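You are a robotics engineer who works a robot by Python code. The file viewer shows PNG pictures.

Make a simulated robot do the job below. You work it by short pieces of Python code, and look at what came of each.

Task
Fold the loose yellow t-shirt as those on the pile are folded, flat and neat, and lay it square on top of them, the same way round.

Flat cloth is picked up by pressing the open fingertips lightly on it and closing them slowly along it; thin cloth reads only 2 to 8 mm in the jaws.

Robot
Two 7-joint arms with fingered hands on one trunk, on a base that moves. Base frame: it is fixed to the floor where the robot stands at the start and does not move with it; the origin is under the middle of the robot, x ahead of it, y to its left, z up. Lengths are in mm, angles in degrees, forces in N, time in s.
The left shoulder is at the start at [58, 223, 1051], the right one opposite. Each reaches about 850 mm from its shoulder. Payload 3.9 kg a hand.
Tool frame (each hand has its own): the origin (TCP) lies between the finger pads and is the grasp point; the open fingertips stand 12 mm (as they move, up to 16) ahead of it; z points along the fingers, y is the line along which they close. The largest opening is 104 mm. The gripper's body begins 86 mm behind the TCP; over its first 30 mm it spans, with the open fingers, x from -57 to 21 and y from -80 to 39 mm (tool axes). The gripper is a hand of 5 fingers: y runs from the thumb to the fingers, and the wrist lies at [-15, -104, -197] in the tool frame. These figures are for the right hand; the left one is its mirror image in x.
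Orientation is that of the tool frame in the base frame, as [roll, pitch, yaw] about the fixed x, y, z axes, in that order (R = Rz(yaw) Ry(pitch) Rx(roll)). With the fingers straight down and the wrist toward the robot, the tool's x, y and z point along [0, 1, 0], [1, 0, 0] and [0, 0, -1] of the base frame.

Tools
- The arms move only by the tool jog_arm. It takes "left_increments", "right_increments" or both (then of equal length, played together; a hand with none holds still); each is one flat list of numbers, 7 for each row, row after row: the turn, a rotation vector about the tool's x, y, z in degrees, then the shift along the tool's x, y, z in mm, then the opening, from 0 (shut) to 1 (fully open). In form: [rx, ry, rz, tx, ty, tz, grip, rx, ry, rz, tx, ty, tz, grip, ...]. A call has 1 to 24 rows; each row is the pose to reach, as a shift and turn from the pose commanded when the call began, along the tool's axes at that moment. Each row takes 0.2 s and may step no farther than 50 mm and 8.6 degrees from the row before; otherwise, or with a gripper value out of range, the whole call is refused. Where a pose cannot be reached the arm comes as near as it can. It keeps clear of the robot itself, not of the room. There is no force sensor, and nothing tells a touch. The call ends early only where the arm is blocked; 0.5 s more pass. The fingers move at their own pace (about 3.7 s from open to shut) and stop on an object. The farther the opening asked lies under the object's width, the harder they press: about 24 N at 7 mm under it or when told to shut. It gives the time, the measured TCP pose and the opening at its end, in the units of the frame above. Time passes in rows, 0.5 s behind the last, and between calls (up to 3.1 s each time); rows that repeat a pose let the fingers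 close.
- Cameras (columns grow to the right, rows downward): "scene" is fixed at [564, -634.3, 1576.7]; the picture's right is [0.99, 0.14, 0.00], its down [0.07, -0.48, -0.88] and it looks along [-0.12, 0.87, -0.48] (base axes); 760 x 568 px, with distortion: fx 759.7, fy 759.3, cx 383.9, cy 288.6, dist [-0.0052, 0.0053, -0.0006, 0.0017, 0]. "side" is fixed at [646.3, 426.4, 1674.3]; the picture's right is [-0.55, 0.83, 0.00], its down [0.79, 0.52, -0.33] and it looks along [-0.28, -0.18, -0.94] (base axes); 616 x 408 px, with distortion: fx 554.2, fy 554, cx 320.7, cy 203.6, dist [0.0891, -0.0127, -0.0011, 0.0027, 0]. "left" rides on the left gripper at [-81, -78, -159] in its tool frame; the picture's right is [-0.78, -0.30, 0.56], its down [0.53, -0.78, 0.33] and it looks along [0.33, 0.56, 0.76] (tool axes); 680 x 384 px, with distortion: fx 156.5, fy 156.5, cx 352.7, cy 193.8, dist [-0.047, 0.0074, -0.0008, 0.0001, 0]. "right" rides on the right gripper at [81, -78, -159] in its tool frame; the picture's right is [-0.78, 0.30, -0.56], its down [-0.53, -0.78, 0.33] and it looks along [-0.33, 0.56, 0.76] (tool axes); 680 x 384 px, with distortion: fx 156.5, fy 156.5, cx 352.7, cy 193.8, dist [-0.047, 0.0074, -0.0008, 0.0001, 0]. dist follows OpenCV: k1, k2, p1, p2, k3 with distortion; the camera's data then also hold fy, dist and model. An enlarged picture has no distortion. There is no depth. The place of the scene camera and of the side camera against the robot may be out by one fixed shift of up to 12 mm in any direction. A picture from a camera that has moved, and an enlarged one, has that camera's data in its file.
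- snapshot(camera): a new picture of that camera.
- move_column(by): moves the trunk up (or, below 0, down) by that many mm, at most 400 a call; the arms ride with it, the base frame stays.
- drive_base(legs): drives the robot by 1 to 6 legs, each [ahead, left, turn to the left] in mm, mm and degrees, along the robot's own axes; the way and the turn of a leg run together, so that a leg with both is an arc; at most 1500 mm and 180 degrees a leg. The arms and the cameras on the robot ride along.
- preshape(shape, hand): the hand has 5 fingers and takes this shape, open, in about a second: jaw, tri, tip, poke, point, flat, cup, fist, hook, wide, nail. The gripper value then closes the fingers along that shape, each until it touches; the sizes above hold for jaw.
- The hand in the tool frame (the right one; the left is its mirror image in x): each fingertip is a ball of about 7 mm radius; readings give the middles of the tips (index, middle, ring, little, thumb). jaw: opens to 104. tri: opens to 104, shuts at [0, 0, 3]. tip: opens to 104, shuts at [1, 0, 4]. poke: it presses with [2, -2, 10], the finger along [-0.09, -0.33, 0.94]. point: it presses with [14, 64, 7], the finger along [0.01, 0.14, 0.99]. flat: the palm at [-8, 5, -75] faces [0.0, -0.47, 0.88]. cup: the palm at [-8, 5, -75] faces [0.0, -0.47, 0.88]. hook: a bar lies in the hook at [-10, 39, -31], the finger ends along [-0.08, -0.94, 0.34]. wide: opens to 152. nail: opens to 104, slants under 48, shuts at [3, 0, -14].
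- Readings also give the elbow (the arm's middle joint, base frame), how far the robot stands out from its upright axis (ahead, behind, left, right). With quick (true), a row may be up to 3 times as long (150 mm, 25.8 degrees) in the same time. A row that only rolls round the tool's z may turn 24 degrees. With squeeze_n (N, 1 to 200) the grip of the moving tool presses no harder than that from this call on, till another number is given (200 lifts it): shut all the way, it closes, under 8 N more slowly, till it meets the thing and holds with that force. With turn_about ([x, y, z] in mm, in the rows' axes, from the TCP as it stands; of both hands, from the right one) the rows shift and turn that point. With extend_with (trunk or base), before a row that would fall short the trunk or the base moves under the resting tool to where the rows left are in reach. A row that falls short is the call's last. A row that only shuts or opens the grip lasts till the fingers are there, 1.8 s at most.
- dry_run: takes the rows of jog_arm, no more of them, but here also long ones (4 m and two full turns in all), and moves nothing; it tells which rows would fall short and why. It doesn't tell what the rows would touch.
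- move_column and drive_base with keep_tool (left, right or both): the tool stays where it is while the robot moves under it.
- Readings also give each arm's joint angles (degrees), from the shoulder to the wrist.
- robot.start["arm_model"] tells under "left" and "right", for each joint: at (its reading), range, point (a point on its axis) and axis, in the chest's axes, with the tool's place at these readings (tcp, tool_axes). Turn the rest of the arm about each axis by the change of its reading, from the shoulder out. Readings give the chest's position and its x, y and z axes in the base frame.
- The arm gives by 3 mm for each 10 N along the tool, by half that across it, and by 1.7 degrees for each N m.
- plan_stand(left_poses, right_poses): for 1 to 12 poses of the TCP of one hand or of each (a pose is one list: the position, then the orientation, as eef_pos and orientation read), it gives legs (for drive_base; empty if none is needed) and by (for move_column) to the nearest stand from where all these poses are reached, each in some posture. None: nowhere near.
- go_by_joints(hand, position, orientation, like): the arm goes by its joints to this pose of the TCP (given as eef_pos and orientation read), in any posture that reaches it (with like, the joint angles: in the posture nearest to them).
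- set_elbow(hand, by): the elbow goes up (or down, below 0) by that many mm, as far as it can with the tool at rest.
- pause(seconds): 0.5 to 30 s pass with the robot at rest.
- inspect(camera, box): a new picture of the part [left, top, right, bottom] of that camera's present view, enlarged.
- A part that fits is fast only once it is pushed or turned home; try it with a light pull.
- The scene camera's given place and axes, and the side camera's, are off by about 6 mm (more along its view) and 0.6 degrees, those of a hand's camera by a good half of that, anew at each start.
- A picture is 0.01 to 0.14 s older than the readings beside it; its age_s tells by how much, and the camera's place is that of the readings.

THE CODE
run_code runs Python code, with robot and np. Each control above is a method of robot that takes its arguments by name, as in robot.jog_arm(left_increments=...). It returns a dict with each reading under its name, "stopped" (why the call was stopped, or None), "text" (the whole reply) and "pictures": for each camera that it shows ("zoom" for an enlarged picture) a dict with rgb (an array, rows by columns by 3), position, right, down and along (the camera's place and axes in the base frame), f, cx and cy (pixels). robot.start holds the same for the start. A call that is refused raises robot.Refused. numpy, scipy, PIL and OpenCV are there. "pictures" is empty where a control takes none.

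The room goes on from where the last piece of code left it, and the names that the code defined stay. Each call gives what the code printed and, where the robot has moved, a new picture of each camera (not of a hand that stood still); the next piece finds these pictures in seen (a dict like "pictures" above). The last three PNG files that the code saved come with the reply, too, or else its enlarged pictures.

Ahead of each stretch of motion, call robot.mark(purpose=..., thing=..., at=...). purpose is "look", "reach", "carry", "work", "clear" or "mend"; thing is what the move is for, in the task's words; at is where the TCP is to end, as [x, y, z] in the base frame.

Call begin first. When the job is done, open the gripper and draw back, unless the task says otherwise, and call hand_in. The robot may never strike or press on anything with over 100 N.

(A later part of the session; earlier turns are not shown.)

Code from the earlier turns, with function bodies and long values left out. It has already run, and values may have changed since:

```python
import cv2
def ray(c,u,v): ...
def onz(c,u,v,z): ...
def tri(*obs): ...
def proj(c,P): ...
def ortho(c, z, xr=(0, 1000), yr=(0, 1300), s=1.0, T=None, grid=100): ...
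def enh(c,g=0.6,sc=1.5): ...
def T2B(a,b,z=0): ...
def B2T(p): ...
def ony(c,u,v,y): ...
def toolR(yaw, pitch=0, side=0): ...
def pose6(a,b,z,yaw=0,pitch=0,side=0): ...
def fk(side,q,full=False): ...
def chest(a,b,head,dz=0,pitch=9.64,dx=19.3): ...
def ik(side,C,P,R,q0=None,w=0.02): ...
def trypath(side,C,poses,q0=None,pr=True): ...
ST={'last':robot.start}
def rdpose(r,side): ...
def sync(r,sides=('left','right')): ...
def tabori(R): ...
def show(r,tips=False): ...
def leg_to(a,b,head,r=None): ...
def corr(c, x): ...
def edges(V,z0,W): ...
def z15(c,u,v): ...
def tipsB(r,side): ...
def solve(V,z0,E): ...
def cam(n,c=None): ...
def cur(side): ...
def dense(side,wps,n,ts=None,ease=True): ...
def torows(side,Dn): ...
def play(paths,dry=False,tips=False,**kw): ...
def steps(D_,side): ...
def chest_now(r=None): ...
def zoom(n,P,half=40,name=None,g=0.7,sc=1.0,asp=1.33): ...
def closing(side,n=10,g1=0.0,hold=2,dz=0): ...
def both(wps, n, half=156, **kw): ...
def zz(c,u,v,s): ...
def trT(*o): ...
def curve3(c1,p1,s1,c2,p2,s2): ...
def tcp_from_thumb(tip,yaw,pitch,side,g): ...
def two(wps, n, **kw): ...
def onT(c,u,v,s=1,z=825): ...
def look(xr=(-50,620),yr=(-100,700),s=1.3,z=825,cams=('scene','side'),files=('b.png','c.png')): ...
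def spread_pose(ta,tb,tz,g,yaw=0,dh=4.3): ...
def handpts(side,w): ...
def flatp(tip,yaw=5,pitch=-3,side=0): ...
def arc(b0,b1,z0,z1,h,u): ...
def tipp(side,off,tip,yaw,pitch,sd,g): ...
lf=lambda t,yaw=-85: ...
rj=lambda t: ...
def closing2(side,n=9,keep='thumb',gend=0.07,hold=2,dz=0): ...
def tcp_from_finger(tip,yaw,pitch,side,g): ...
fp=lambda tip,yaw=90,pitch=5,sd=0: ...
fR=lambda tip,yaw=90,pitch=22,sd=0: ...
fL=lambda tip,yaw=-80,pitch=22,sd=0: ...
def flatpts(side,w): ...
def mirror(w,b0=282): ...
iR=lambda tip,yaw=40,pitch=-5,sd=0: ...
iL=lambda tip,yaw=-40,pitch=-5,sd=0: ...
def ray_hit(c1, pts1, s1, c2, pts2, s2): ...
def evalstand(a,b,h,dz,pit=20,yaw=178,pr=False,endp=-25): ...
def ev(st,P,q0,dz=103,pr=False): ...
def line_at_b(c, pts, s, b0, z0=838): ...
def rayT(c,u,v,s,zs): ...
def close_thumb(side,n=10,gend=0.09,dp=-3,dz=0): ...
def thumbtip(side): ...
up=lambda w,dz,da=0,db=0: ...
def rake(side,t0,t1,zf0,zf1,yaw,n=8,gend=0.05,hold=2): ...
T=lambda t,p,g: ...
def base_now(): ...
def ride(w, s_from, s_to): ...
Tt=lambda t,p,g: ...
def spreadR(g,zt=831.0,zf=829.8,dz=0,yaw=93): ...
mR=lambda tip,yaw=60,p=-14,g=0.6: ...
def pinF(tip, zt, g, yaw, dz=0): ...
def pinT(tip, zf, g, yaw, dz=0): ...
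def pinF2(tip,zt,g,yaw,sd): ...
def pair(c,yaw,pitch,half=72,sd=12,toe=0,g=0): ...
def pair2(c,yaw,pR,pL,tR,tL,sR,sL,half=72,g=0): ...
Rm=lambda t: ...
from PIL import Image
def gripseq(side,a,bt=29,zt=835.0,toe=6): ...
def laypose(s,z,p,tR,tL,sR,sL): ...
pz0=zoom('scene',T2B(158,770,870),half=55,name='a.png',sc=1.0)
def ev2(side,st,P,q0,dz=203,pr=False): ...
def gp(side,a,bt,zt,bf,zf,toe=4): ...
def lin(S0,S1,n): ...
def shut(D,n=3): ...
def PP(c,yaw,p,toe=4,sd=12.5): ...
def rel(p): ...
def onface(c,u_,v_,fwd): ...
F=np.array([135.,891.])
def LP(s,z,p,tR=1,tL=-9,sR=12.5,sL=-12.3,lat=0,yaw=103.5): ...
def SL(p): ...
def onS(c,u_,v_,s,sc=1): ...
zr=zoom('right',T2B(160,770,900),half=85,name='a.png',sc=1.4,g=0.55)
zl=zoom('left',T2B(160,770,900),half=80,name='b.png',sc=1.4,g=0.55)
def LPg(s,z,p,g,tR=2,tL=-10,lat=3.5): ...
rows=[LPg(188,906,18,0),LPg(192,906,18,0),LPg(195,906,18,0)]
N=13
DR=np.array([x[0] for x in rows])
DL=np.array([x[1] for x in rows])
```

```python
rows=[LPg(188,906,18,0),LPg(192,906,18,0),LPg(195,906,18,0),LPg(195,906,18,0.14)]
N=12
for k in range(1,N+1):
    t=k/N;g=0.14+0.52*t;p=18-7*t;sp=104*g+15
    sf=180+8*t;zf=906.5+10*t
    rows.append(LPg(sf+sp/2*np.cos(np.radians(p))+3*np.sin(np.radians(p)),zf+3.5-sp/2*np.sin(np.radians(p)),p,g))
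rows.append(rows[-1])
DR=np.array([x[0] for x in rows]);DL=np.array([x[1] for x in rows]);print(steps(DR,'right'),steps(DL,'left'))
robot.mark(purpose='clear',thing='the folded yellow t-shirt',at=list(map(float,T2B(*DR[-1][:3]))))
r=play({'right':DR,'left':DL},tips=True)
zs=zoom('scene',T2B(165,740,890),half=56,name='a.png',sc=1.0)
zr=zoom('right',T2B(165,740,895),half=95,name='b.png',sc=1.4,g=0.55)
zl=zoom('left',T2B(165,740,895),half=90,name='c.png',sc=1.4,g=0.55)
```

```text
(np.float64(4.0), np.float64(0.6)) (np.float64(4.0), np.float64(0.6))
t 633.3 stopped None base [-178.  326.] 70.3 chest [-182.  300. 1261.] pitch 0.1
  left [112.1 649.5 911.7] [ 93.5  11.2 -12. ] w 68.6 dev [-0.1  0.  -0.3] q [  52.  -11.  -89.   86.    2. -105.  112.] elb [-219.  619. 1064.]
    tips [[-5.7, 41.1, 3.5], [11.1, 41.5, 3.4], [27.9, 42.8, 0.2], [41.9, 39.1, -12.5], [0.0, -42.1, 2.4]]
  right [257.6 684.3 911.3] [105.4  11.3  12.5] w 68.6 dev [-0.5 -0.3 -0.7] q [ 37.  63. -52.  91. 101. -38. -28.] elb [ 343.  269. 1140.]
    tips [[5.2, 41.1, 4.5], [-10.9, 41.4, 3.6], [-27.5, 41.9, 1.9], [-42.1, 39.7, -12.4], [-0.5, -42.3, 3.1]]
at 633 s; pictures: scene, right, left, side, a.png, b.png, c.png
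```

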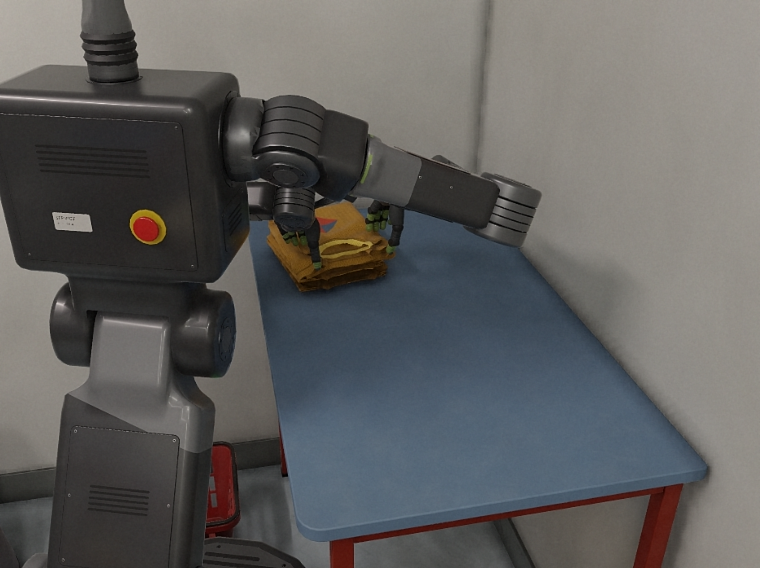

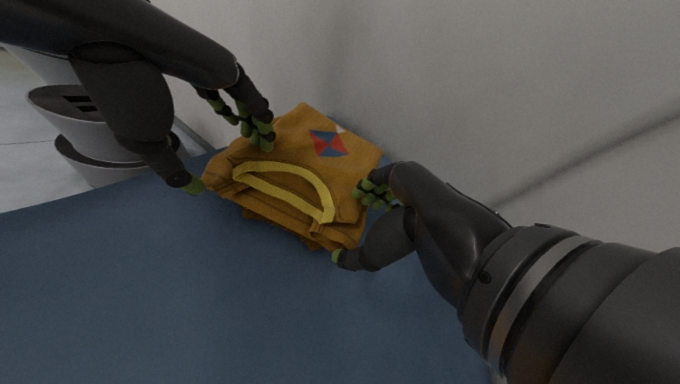

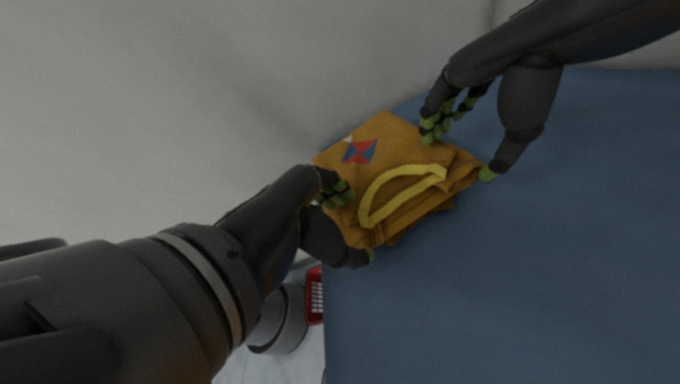

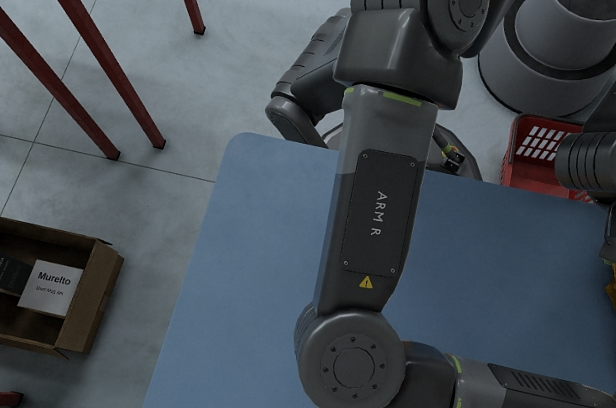

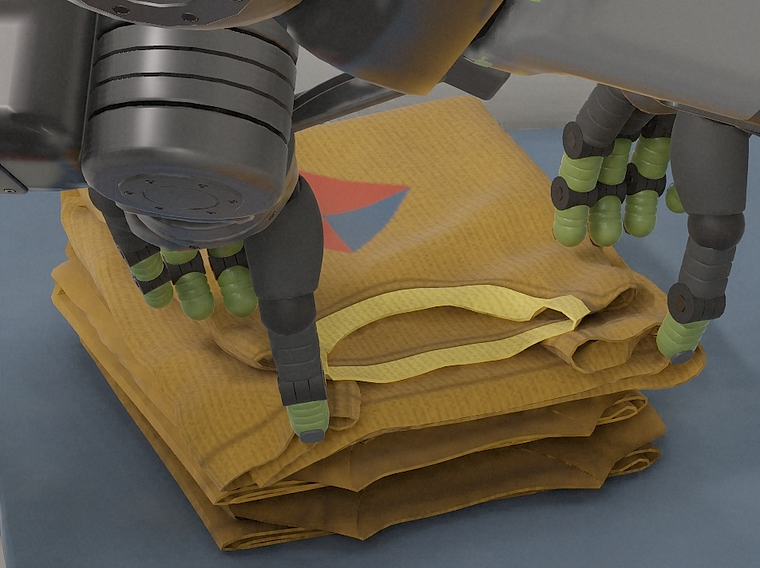

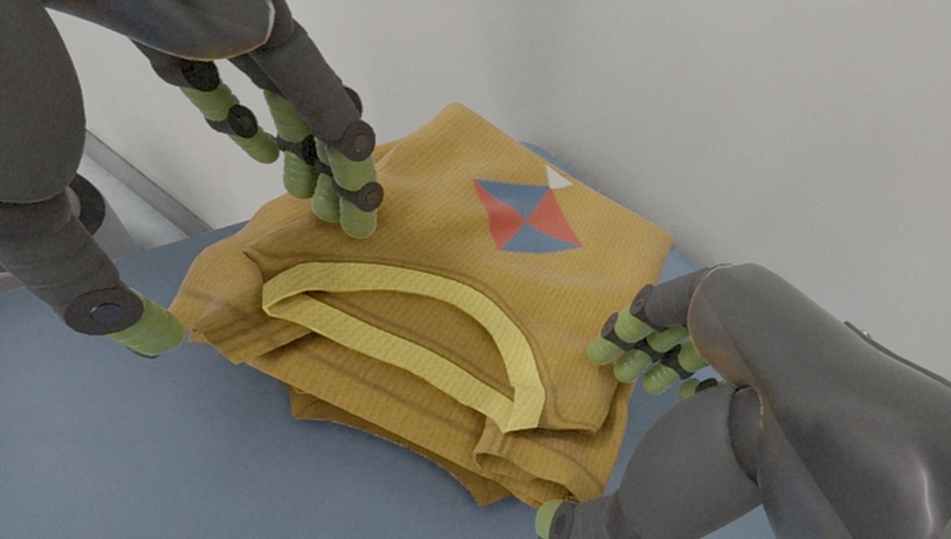

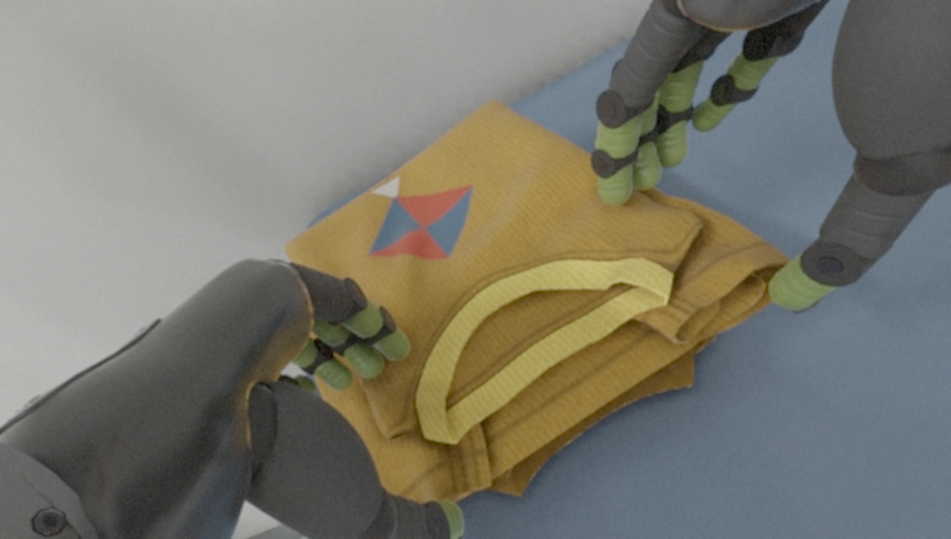

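```python
T=lambda *o:(SL(trT(*o)[0]).tolist(),trT(*o)[1])
print('print',T(zz(zr,527,221,1.4),zz(zl,423,228,1.4)))
print('collar tip R',T(zz(zr,505,431,1.4),zz(zl,668,303,1.4),zz(zs,574,327,1)))
print('collar tip L',T(zz(zr,266,313,1.4),zz(zl,457,443,1.4),zz(zs,328,378,1)))
print('shoulder R',T(zz(zr,598,432,1.4),zz(zl,703,223,1.4),zz(zs,636,288,1)))
print('shoulder L',T(zz(zr,246,251,1.4),zz(zl,389,436,1.4)))
print('fold R',T(zz(zr,673,240,1.4),zz(zl,494,101,1.4),zz(zs,478,97,1)))
print('fold L',T(zz(zr,455,103,1.4),zz(zl,286,250,1.4)))
print('flap R',T(zz(zr,477,462,1.4),zz(zl,682,343,1.4),zz(zs,578,368,1)))
print('hem L',[SL(onT(zs,222,490,1,z)).tolist() for z in (870,876,882)],'hem R',[SL(onT(zs,705,358,1,z)).tolist() for z in (870,876,882)],[SL(onT(zl,787,265,1.4,z)).tolist() for z in (870,876,882)])
print('pile collar tips (hand cams)',T(zz(zr,482,506,1.4),zz(zl,693,387,1.4)),T(zz(zr,293,417,1.4),zz(zl,520,495,1.4)))
def orthoP(c,z,s=2.4,grid=50):
    # pile frame: up = toward the fold, left = robot's left
    o=T2B(*F)[:2];return ortho(c,z,xr=(-290,50),yr=(-160,160),s=s,T=(o,103.5+20.5),grid=grid)
A=orthoP(zr,890,2);B=orthoP(zl,890,2);im=Image.new('RGB',(A.size[0]*2,A.size[1]));im.paste(A,(0,0));im.paste(B,(A.size[0],0));im.save('a.png')
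A=orthoP(zs,885,2);B=orthoP(pz0,876,2);im=Image.new('RGB',(A.size[0]*2,A.size[1]));im.paste(A,(0,0));im.paste(B,(A.size[0],0));im.save('b.png')
```

```text
print ([88.9, 7.1, 898.1], [0.5, 0.5])
collar tip R ([243.1, -42.1, 900.7], [0.5, 1.1, 1.4])
collar tip L ([241.5, 64.4, 898.6], [0.5, 0.9, 1.2])
shoulder R ([220.4, -82.0, 901.3], [1.0, 1.7, 2.5])
shoulder L ([221.9, 88.5, 902.6], [0.5, 0.5])
fold R ([24.6, -95.4, 910.6], [0.7, 2.1, 1.4])
fold L ([24.8, 97.6, 911.5], [0.4, 0.4])
flap R ([255.2, -37.9, 888.4], [0.5, 0.7, 1.1])
hem L [[259.3, 117.9, 870.0], [270.0, 121.6, 876.0], [280.5, 125.3, 882.0]] hem R [[235.2, -104.5, 870.0], [246.0, -98.9, 876.0], [256.8, -93.3, 882.0]] [[242.9, -108.2, 870.0], [246.1, -103.3, 876.0], [249.3, -98.4, 882.0]]
pile collar tips (hand cams) ([246.5, -54.3, 824.1], [0.4, 0.4]) ([246.1, 54.1, 826.8], [0.6, 0.6])
at 633 s; pictures: a.png, b.png
```

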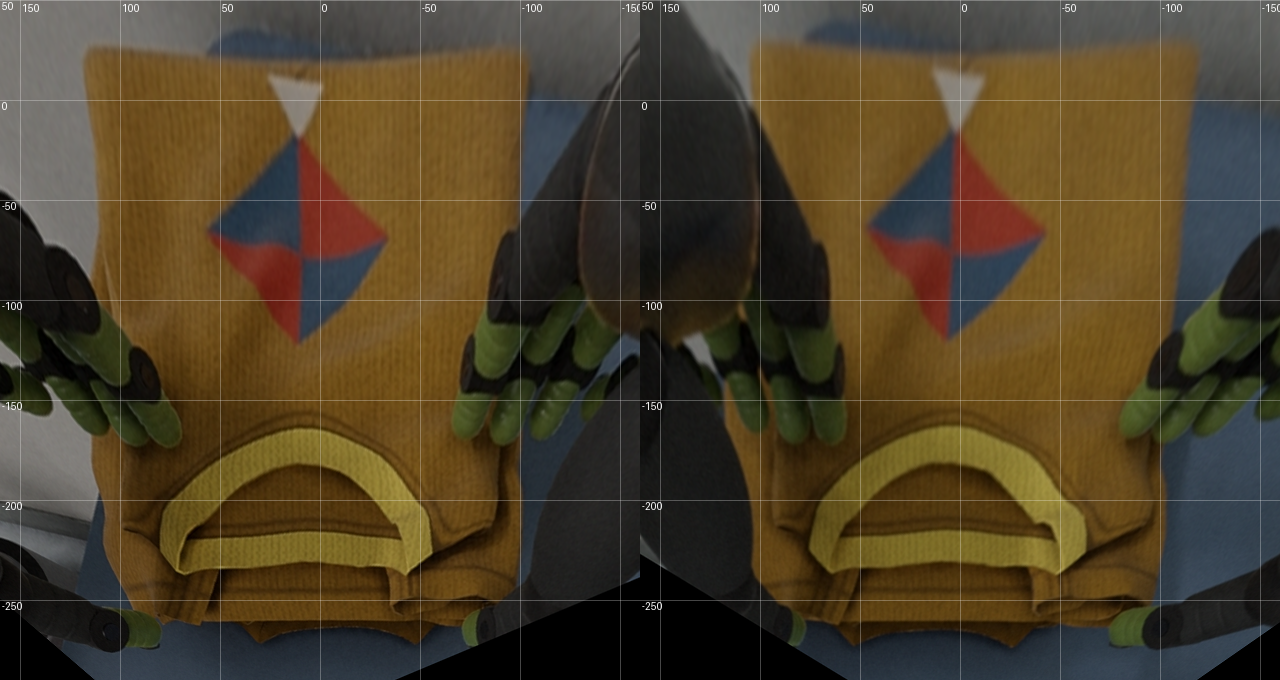

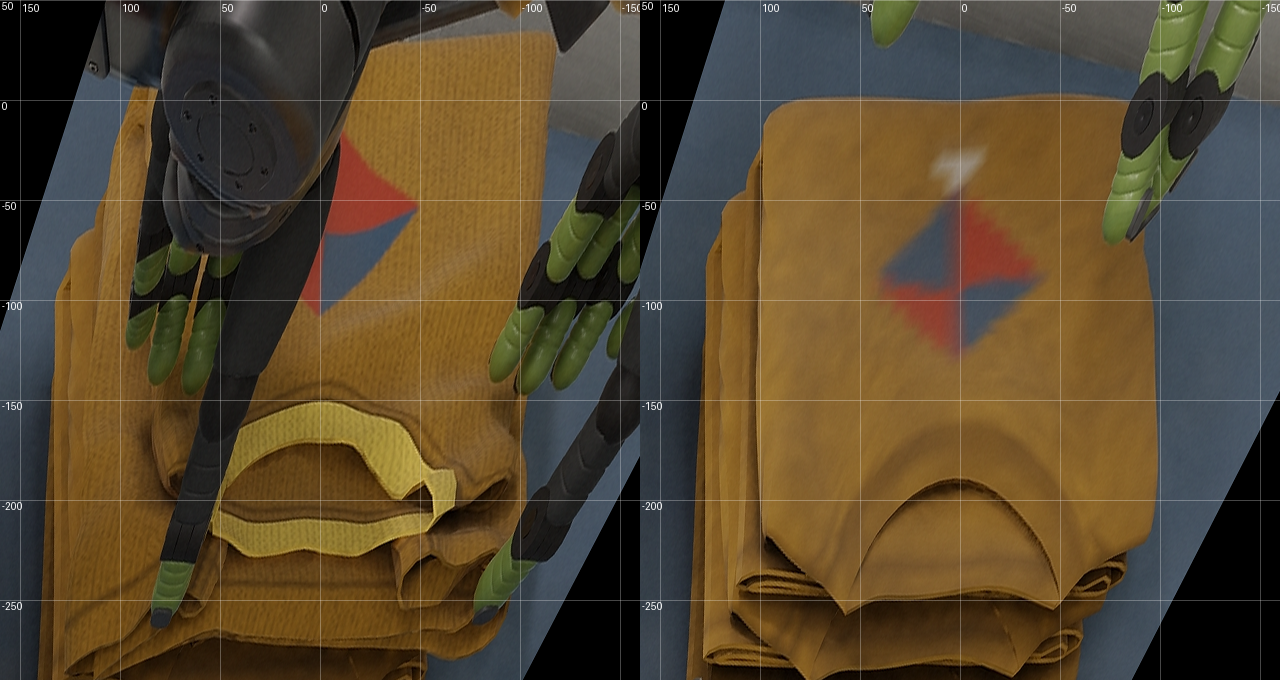

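```python
n=14;ts=[4,9,14]
DR=dense('right',[[259,678,950,105,11,12,0.75],[258,630,1015,100,10,10,0.92],[245,570,1050,92,10,8,1.0]],n,ts=ts)
DL=dense('left',[[110,645,950,91,11,-12,0.75],[70,632,1015,80,10,-10,0.92],[10,620,1050,66,10,-8,1.0]],n,ts=ts)
print(steps(DR,'right'),steps(DL,'left'))
r=play({'right':DR,'left':DL},dry=True)
if 'every row' in r['text']:
    robot.mark(purpose='clear',thing='the folded yellow t-shirt',at=list(map(float,T2B(*DR[-1][:3]))))
    r=play({'right':DR,'left':DL})
    zs=zoom('scene',T2B(160,760,880),half=56,name='a.png',sc=1.0)
    zr=zoom('right',T2B(160,765,890),half=62,name='b.png',sc=1.4,g=0.55)
    zl=zoom('left',T2B(160,765,890),half=62,name='c.png',sc=1.4,g=0.55)
```

```text
(np.float64(22.5), np.float64(1.8)) (np.float64(21.6), np.float64(3.2))
every row is in reach
left fingertips at the last pose, as now bent (base frame): [[168.0, 680.0, 1054.0], [151.0, 681.0, 1052.0], [134.0, 683.0, 1053.0], [118.0, 680.0, 1063.0], [157.0, 598.0, 1040.0]]
right fingertips at the last pose, as now bent (base frame): [[375.0, 710.0, 1053.0], [391.0, 717.0, 1051.0], [406.0, 725.0, 1052.0], [422.0, 727.0, 1062.0], [412.0, 637.0, 1039.0]]
t 637.2 stopped None base [-178.  326.] 70.3 chest [-183.  300. 1261.] pitch 0.1
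  left [  10.3  620.4 1049.5] [65.8 10.2 -7.9] w 102.8 dev [ 0.2  0.5 -0.5] q [  76.    9.  -88.  128.   30. -107.  104.] elb [-303.  721. 1181.]
  right [ 245.6  570.4 1049.7] [92.1 10.1  8. ] w 98.3 dev [ 0.4  0.6 -0.3] q [ 39.  98. -51. 129.  82. -30.  17.] elb [ 343.  145. 1292.]
at 637 s; pictures: scene, right, left, side, a.png, b.png, c.png
```

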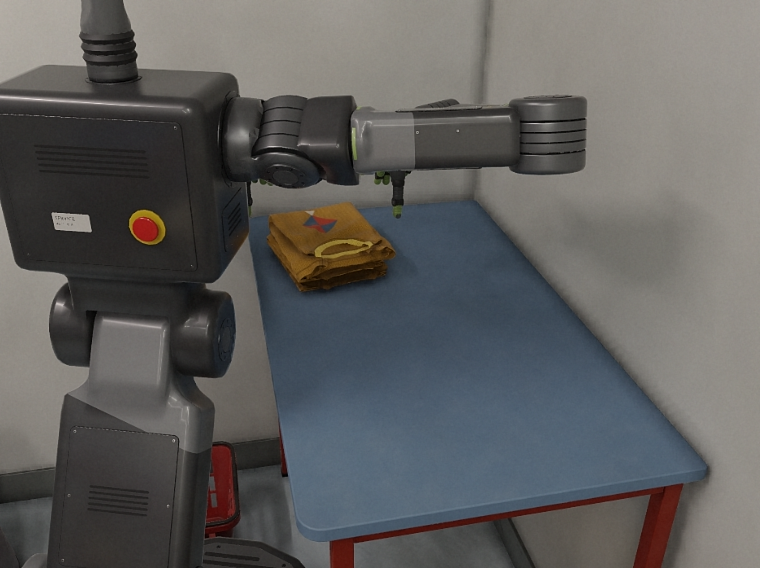

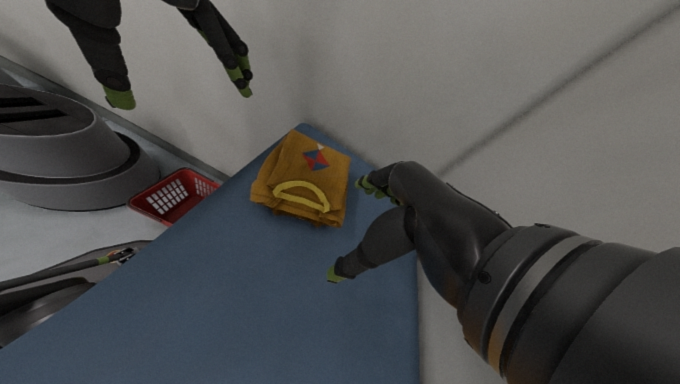

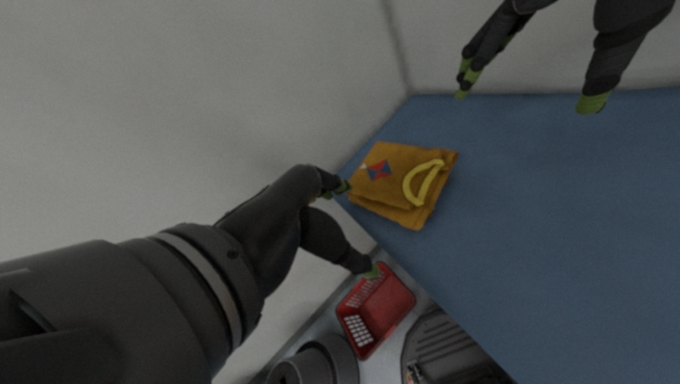

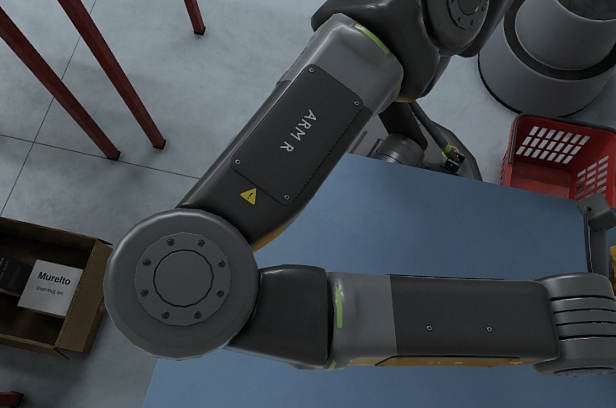

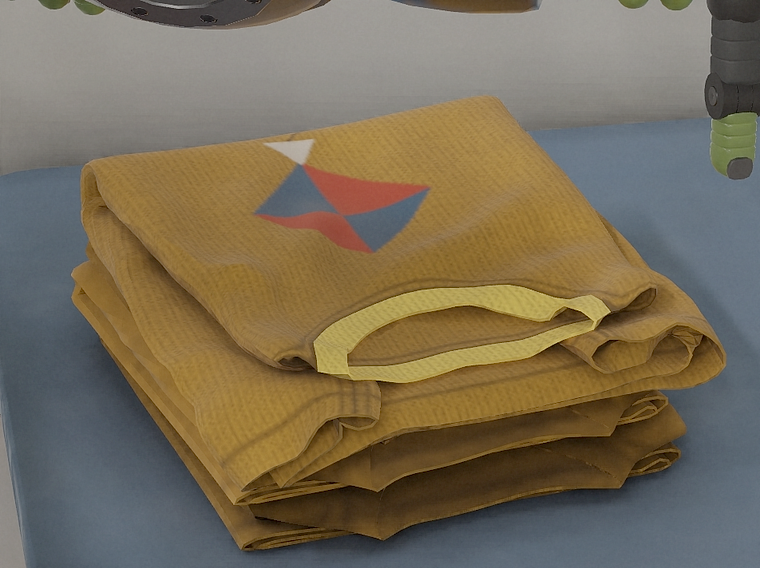

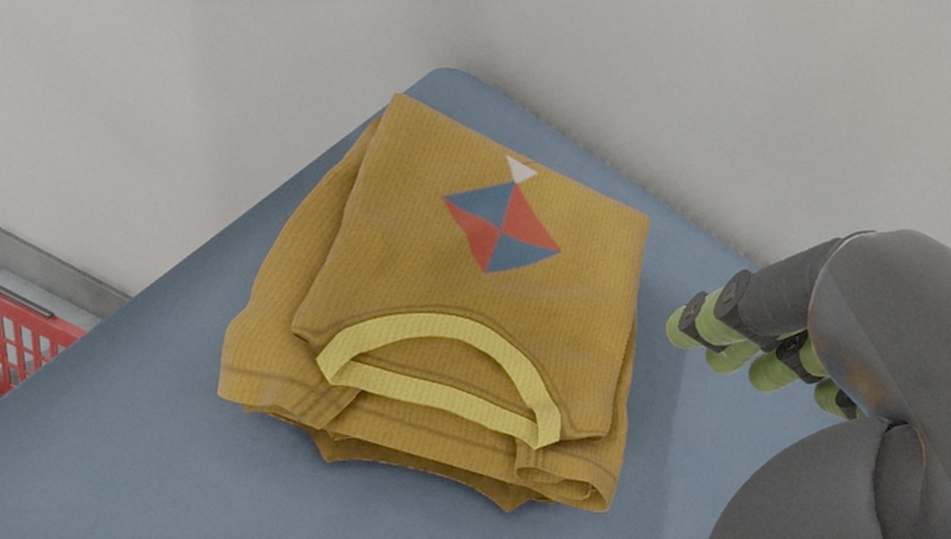

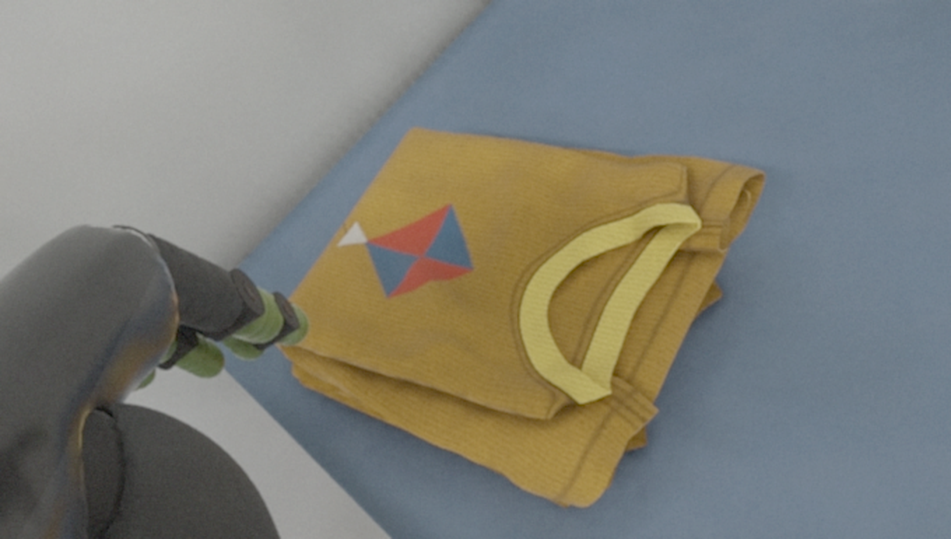

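```python
print('hem L corner',T(zz(zr,219,393,1.4),zz(zl,583,506,1.4)),T(zz(zr,219,393,1.4),zz(zl,583,506,1.4),zz(zs,232,495,1)))
print('left bulge',T(zz(zr,229,324,1.4),zz(zl,505,479,1.4)))
print('hem R corner',T(zz(zr,607,511,1.4),zz(zl,765,175,1.4),zz(zs,724,360,1)))
print('fold L top',T(zz(zr,399,93,1.4),zz(zs,88,162,1)),'fold R top',T(zz(zr,648,215,1.4),zz(zl,412,129,1.4),zz(zs,497,97,1)))
print('print',T(zz(zr,501,230,1.4),zz(zl,420,256,1.4),zz(zs,343,215,1)))
print('shoulder L',T(zz(zr,292,330,1.4),zz(zl,549,418,1.4)),'shoulder R',T(zz(zr,607,434,1.4),zz(zl,686,164,1.4)))
print('collar',T(zz(zr,331,386,1.4),zz(zl,609,394,1.4),zz(zs,350,379,1)),T(zz(zr,535,448,1.4),zz(zl,700,226,1.4),zz(zs,593,329,1)))
print('flap L',T(zz(zr,323,428,1.4),zz(zl,657,411,1.4),zz(zs,379,420,1)))
A=orthoP(zr,880,2);B=orthoP(zl,880,2);im=Image.new('RGB',(A.size[0]*2,A.size[1]));im.paste(A,(0,0));im.paste(B,(A.size[0],0));im.save('a.png')
# before / after in the same scene view
zb=zoom('scene',T2B(158,770,870),half=55)
im=Image.new('RGB',(1520,568));im.paste(enh(pz0,0.7,1),(0,0));im.paste(enh(zb,0.7,1),(760,0));im.save('b.png')
zc=zoom('scene',T2B(80,700,870),half=30,name='c.png',sc=1.0,g=0.55)
```

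```text
hem L corner ([243.4, 108.8, 860.1], [0.0, 0.0]) ([241.4, 111.1, 857.5], [1.7, 3.1, 4.6])
left bulge ([209.2, 117.1, 874.1], [2.6, 2.6])
hem R corner ([259.0, -94.9, 884.2], [1.2, 2.6, 3.7])
fold L top ([16.8, 95.8, 908.1], [0.7, 0.7]) fold R top ([31.6, -92.2, 914.8], [1.9, 1.6, 2.4])
print ([92.2, 6.0, 898.4], [0.3, 1.7, 1.9])
shoulder L ([225.1, 86.5, 905.1], [0.3, 0.3]) shoulder R ([226.4, -80.5, 908.6], [0.5, 0.5])
collar ([243.1, 62.8, 898.8], [1.8, 0.8, 2.5]) ([246.1, -41.3, 902.8], [1.3, 1.8, 2.9])
flap L ([262.2, 59.2, 889.1], [1.7, 1.3, 2.0])
at 637 s; pictures: a.png, b.png, c.png
```

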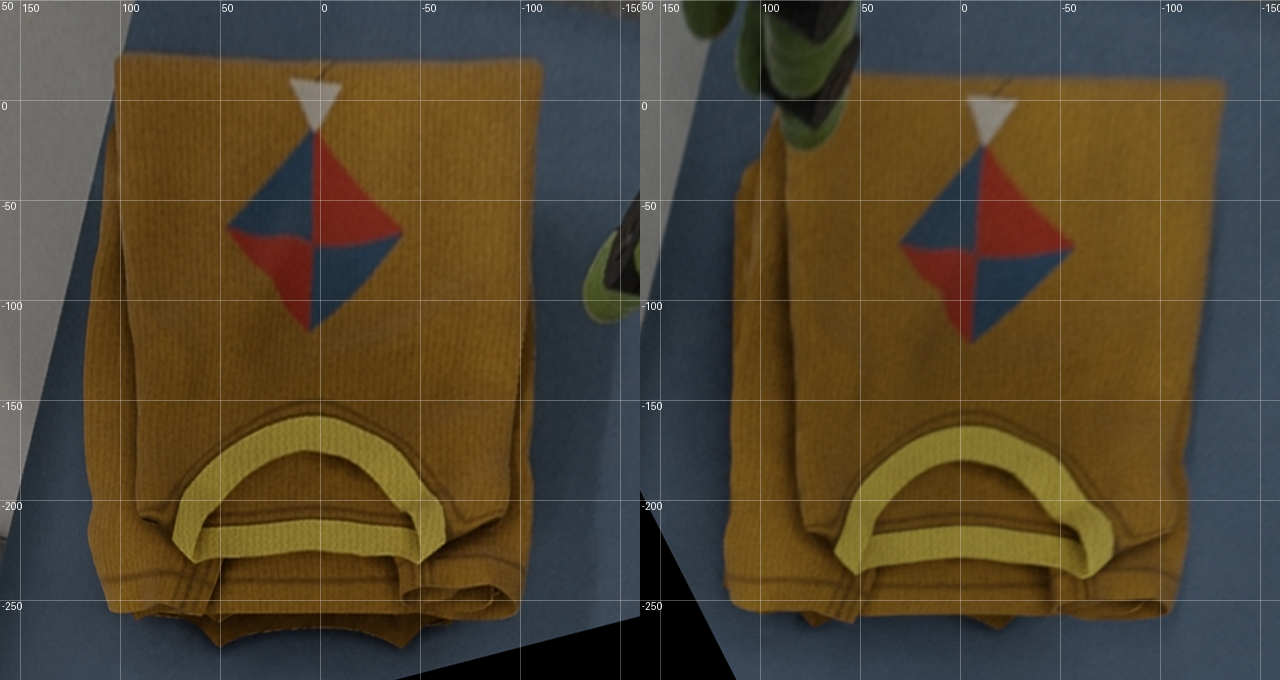

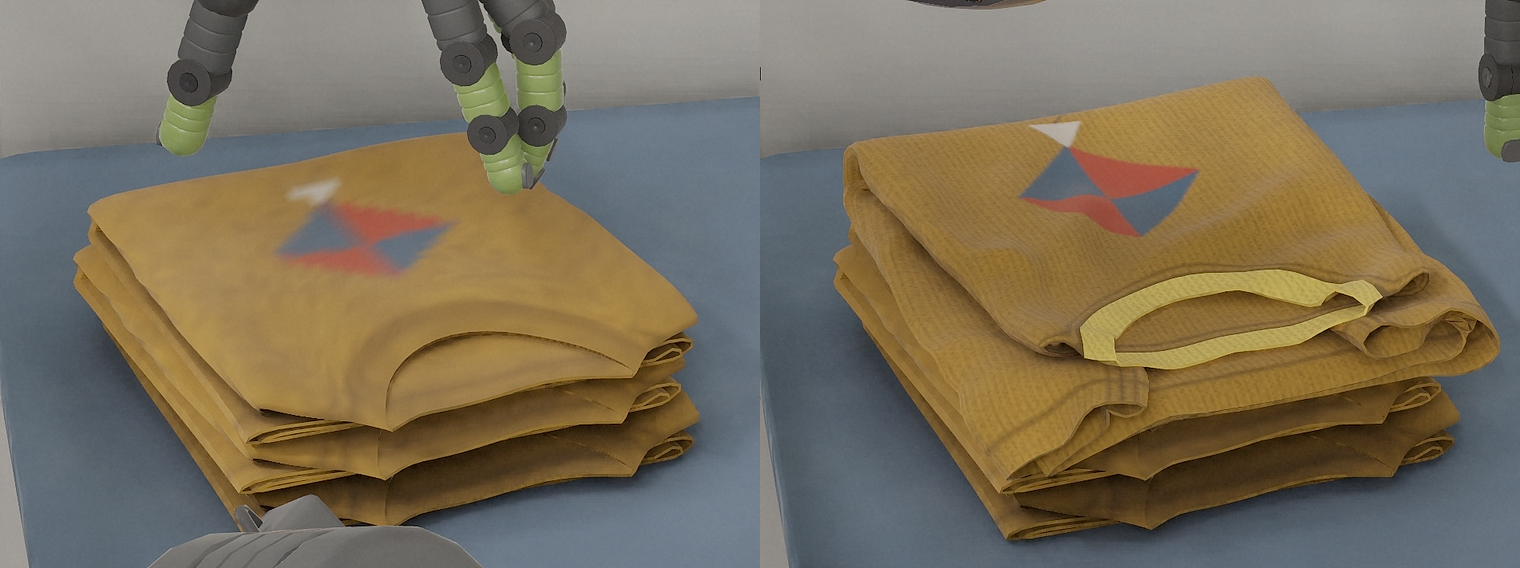

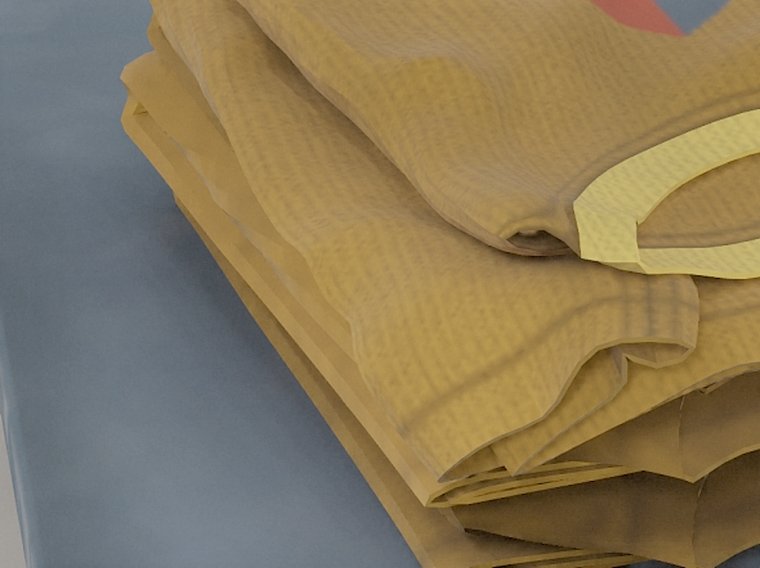

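```python
for c,f in (('scene','a.png'),('side','b.png')):
    a=robot.start['pictures'][c]['rgb'];b=robot.snapshot(camera=c)['pictures'][c]['rgb']
    Image.fromarray(np.hstack([a,b])).save(f)
ze=zoom('scene',T2B(160,760,880),half=56)
print('change since last look',np.abs(cv2.GaussianBlur(ze['rgb'],(9,9),0).astype(int)-cv2.GaussianBlur(zs['rgb'],(9,9),0).astype(int))[90:,:700].mean().round(2))
print(ST['last']['left_gripper_width'],ST['last']['right_gripper_width'])
```

```text
change since last look 0.47
102.8 98.3
at 637 s; pictures: a.png, b.png
```

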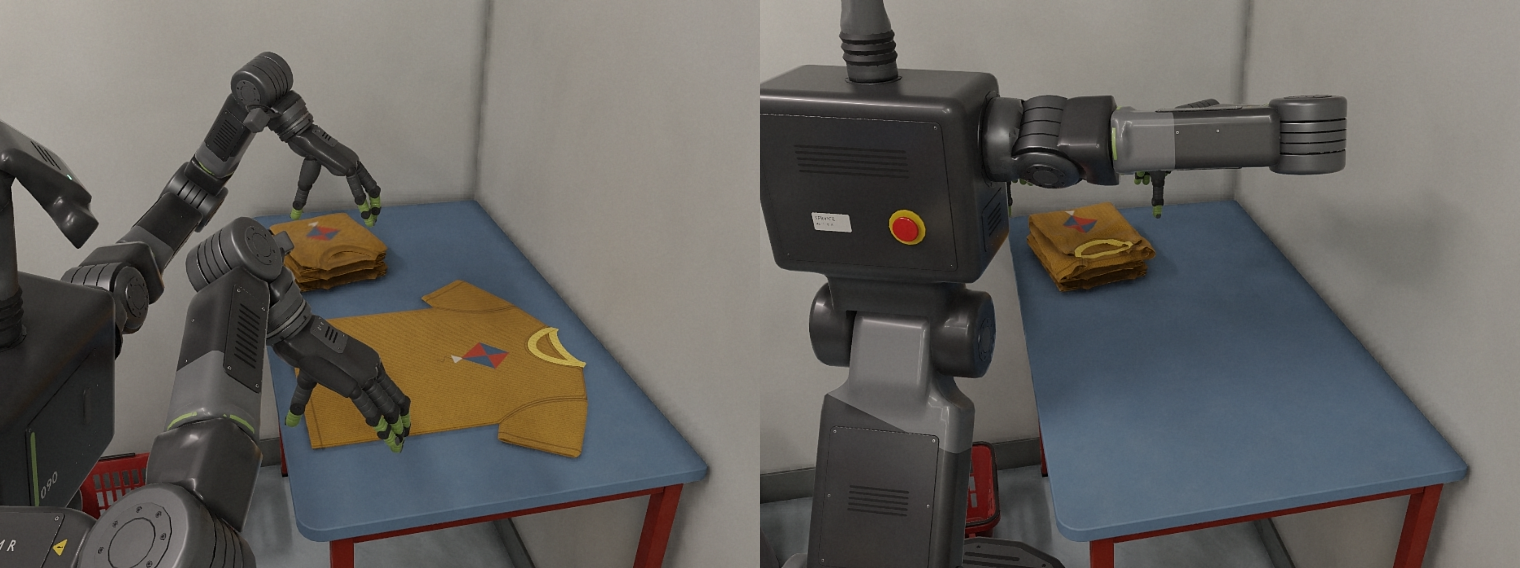

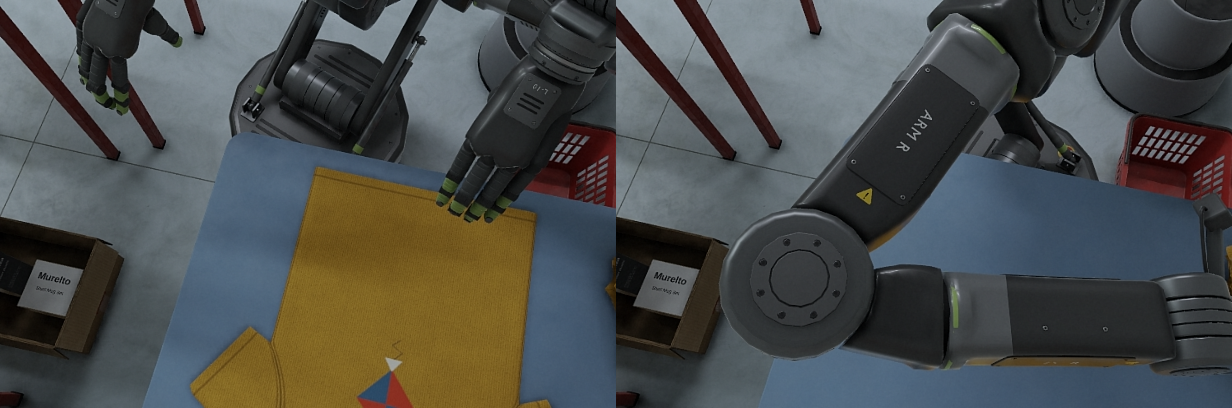

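Request:
hand_in()

```text
Handed in.
```

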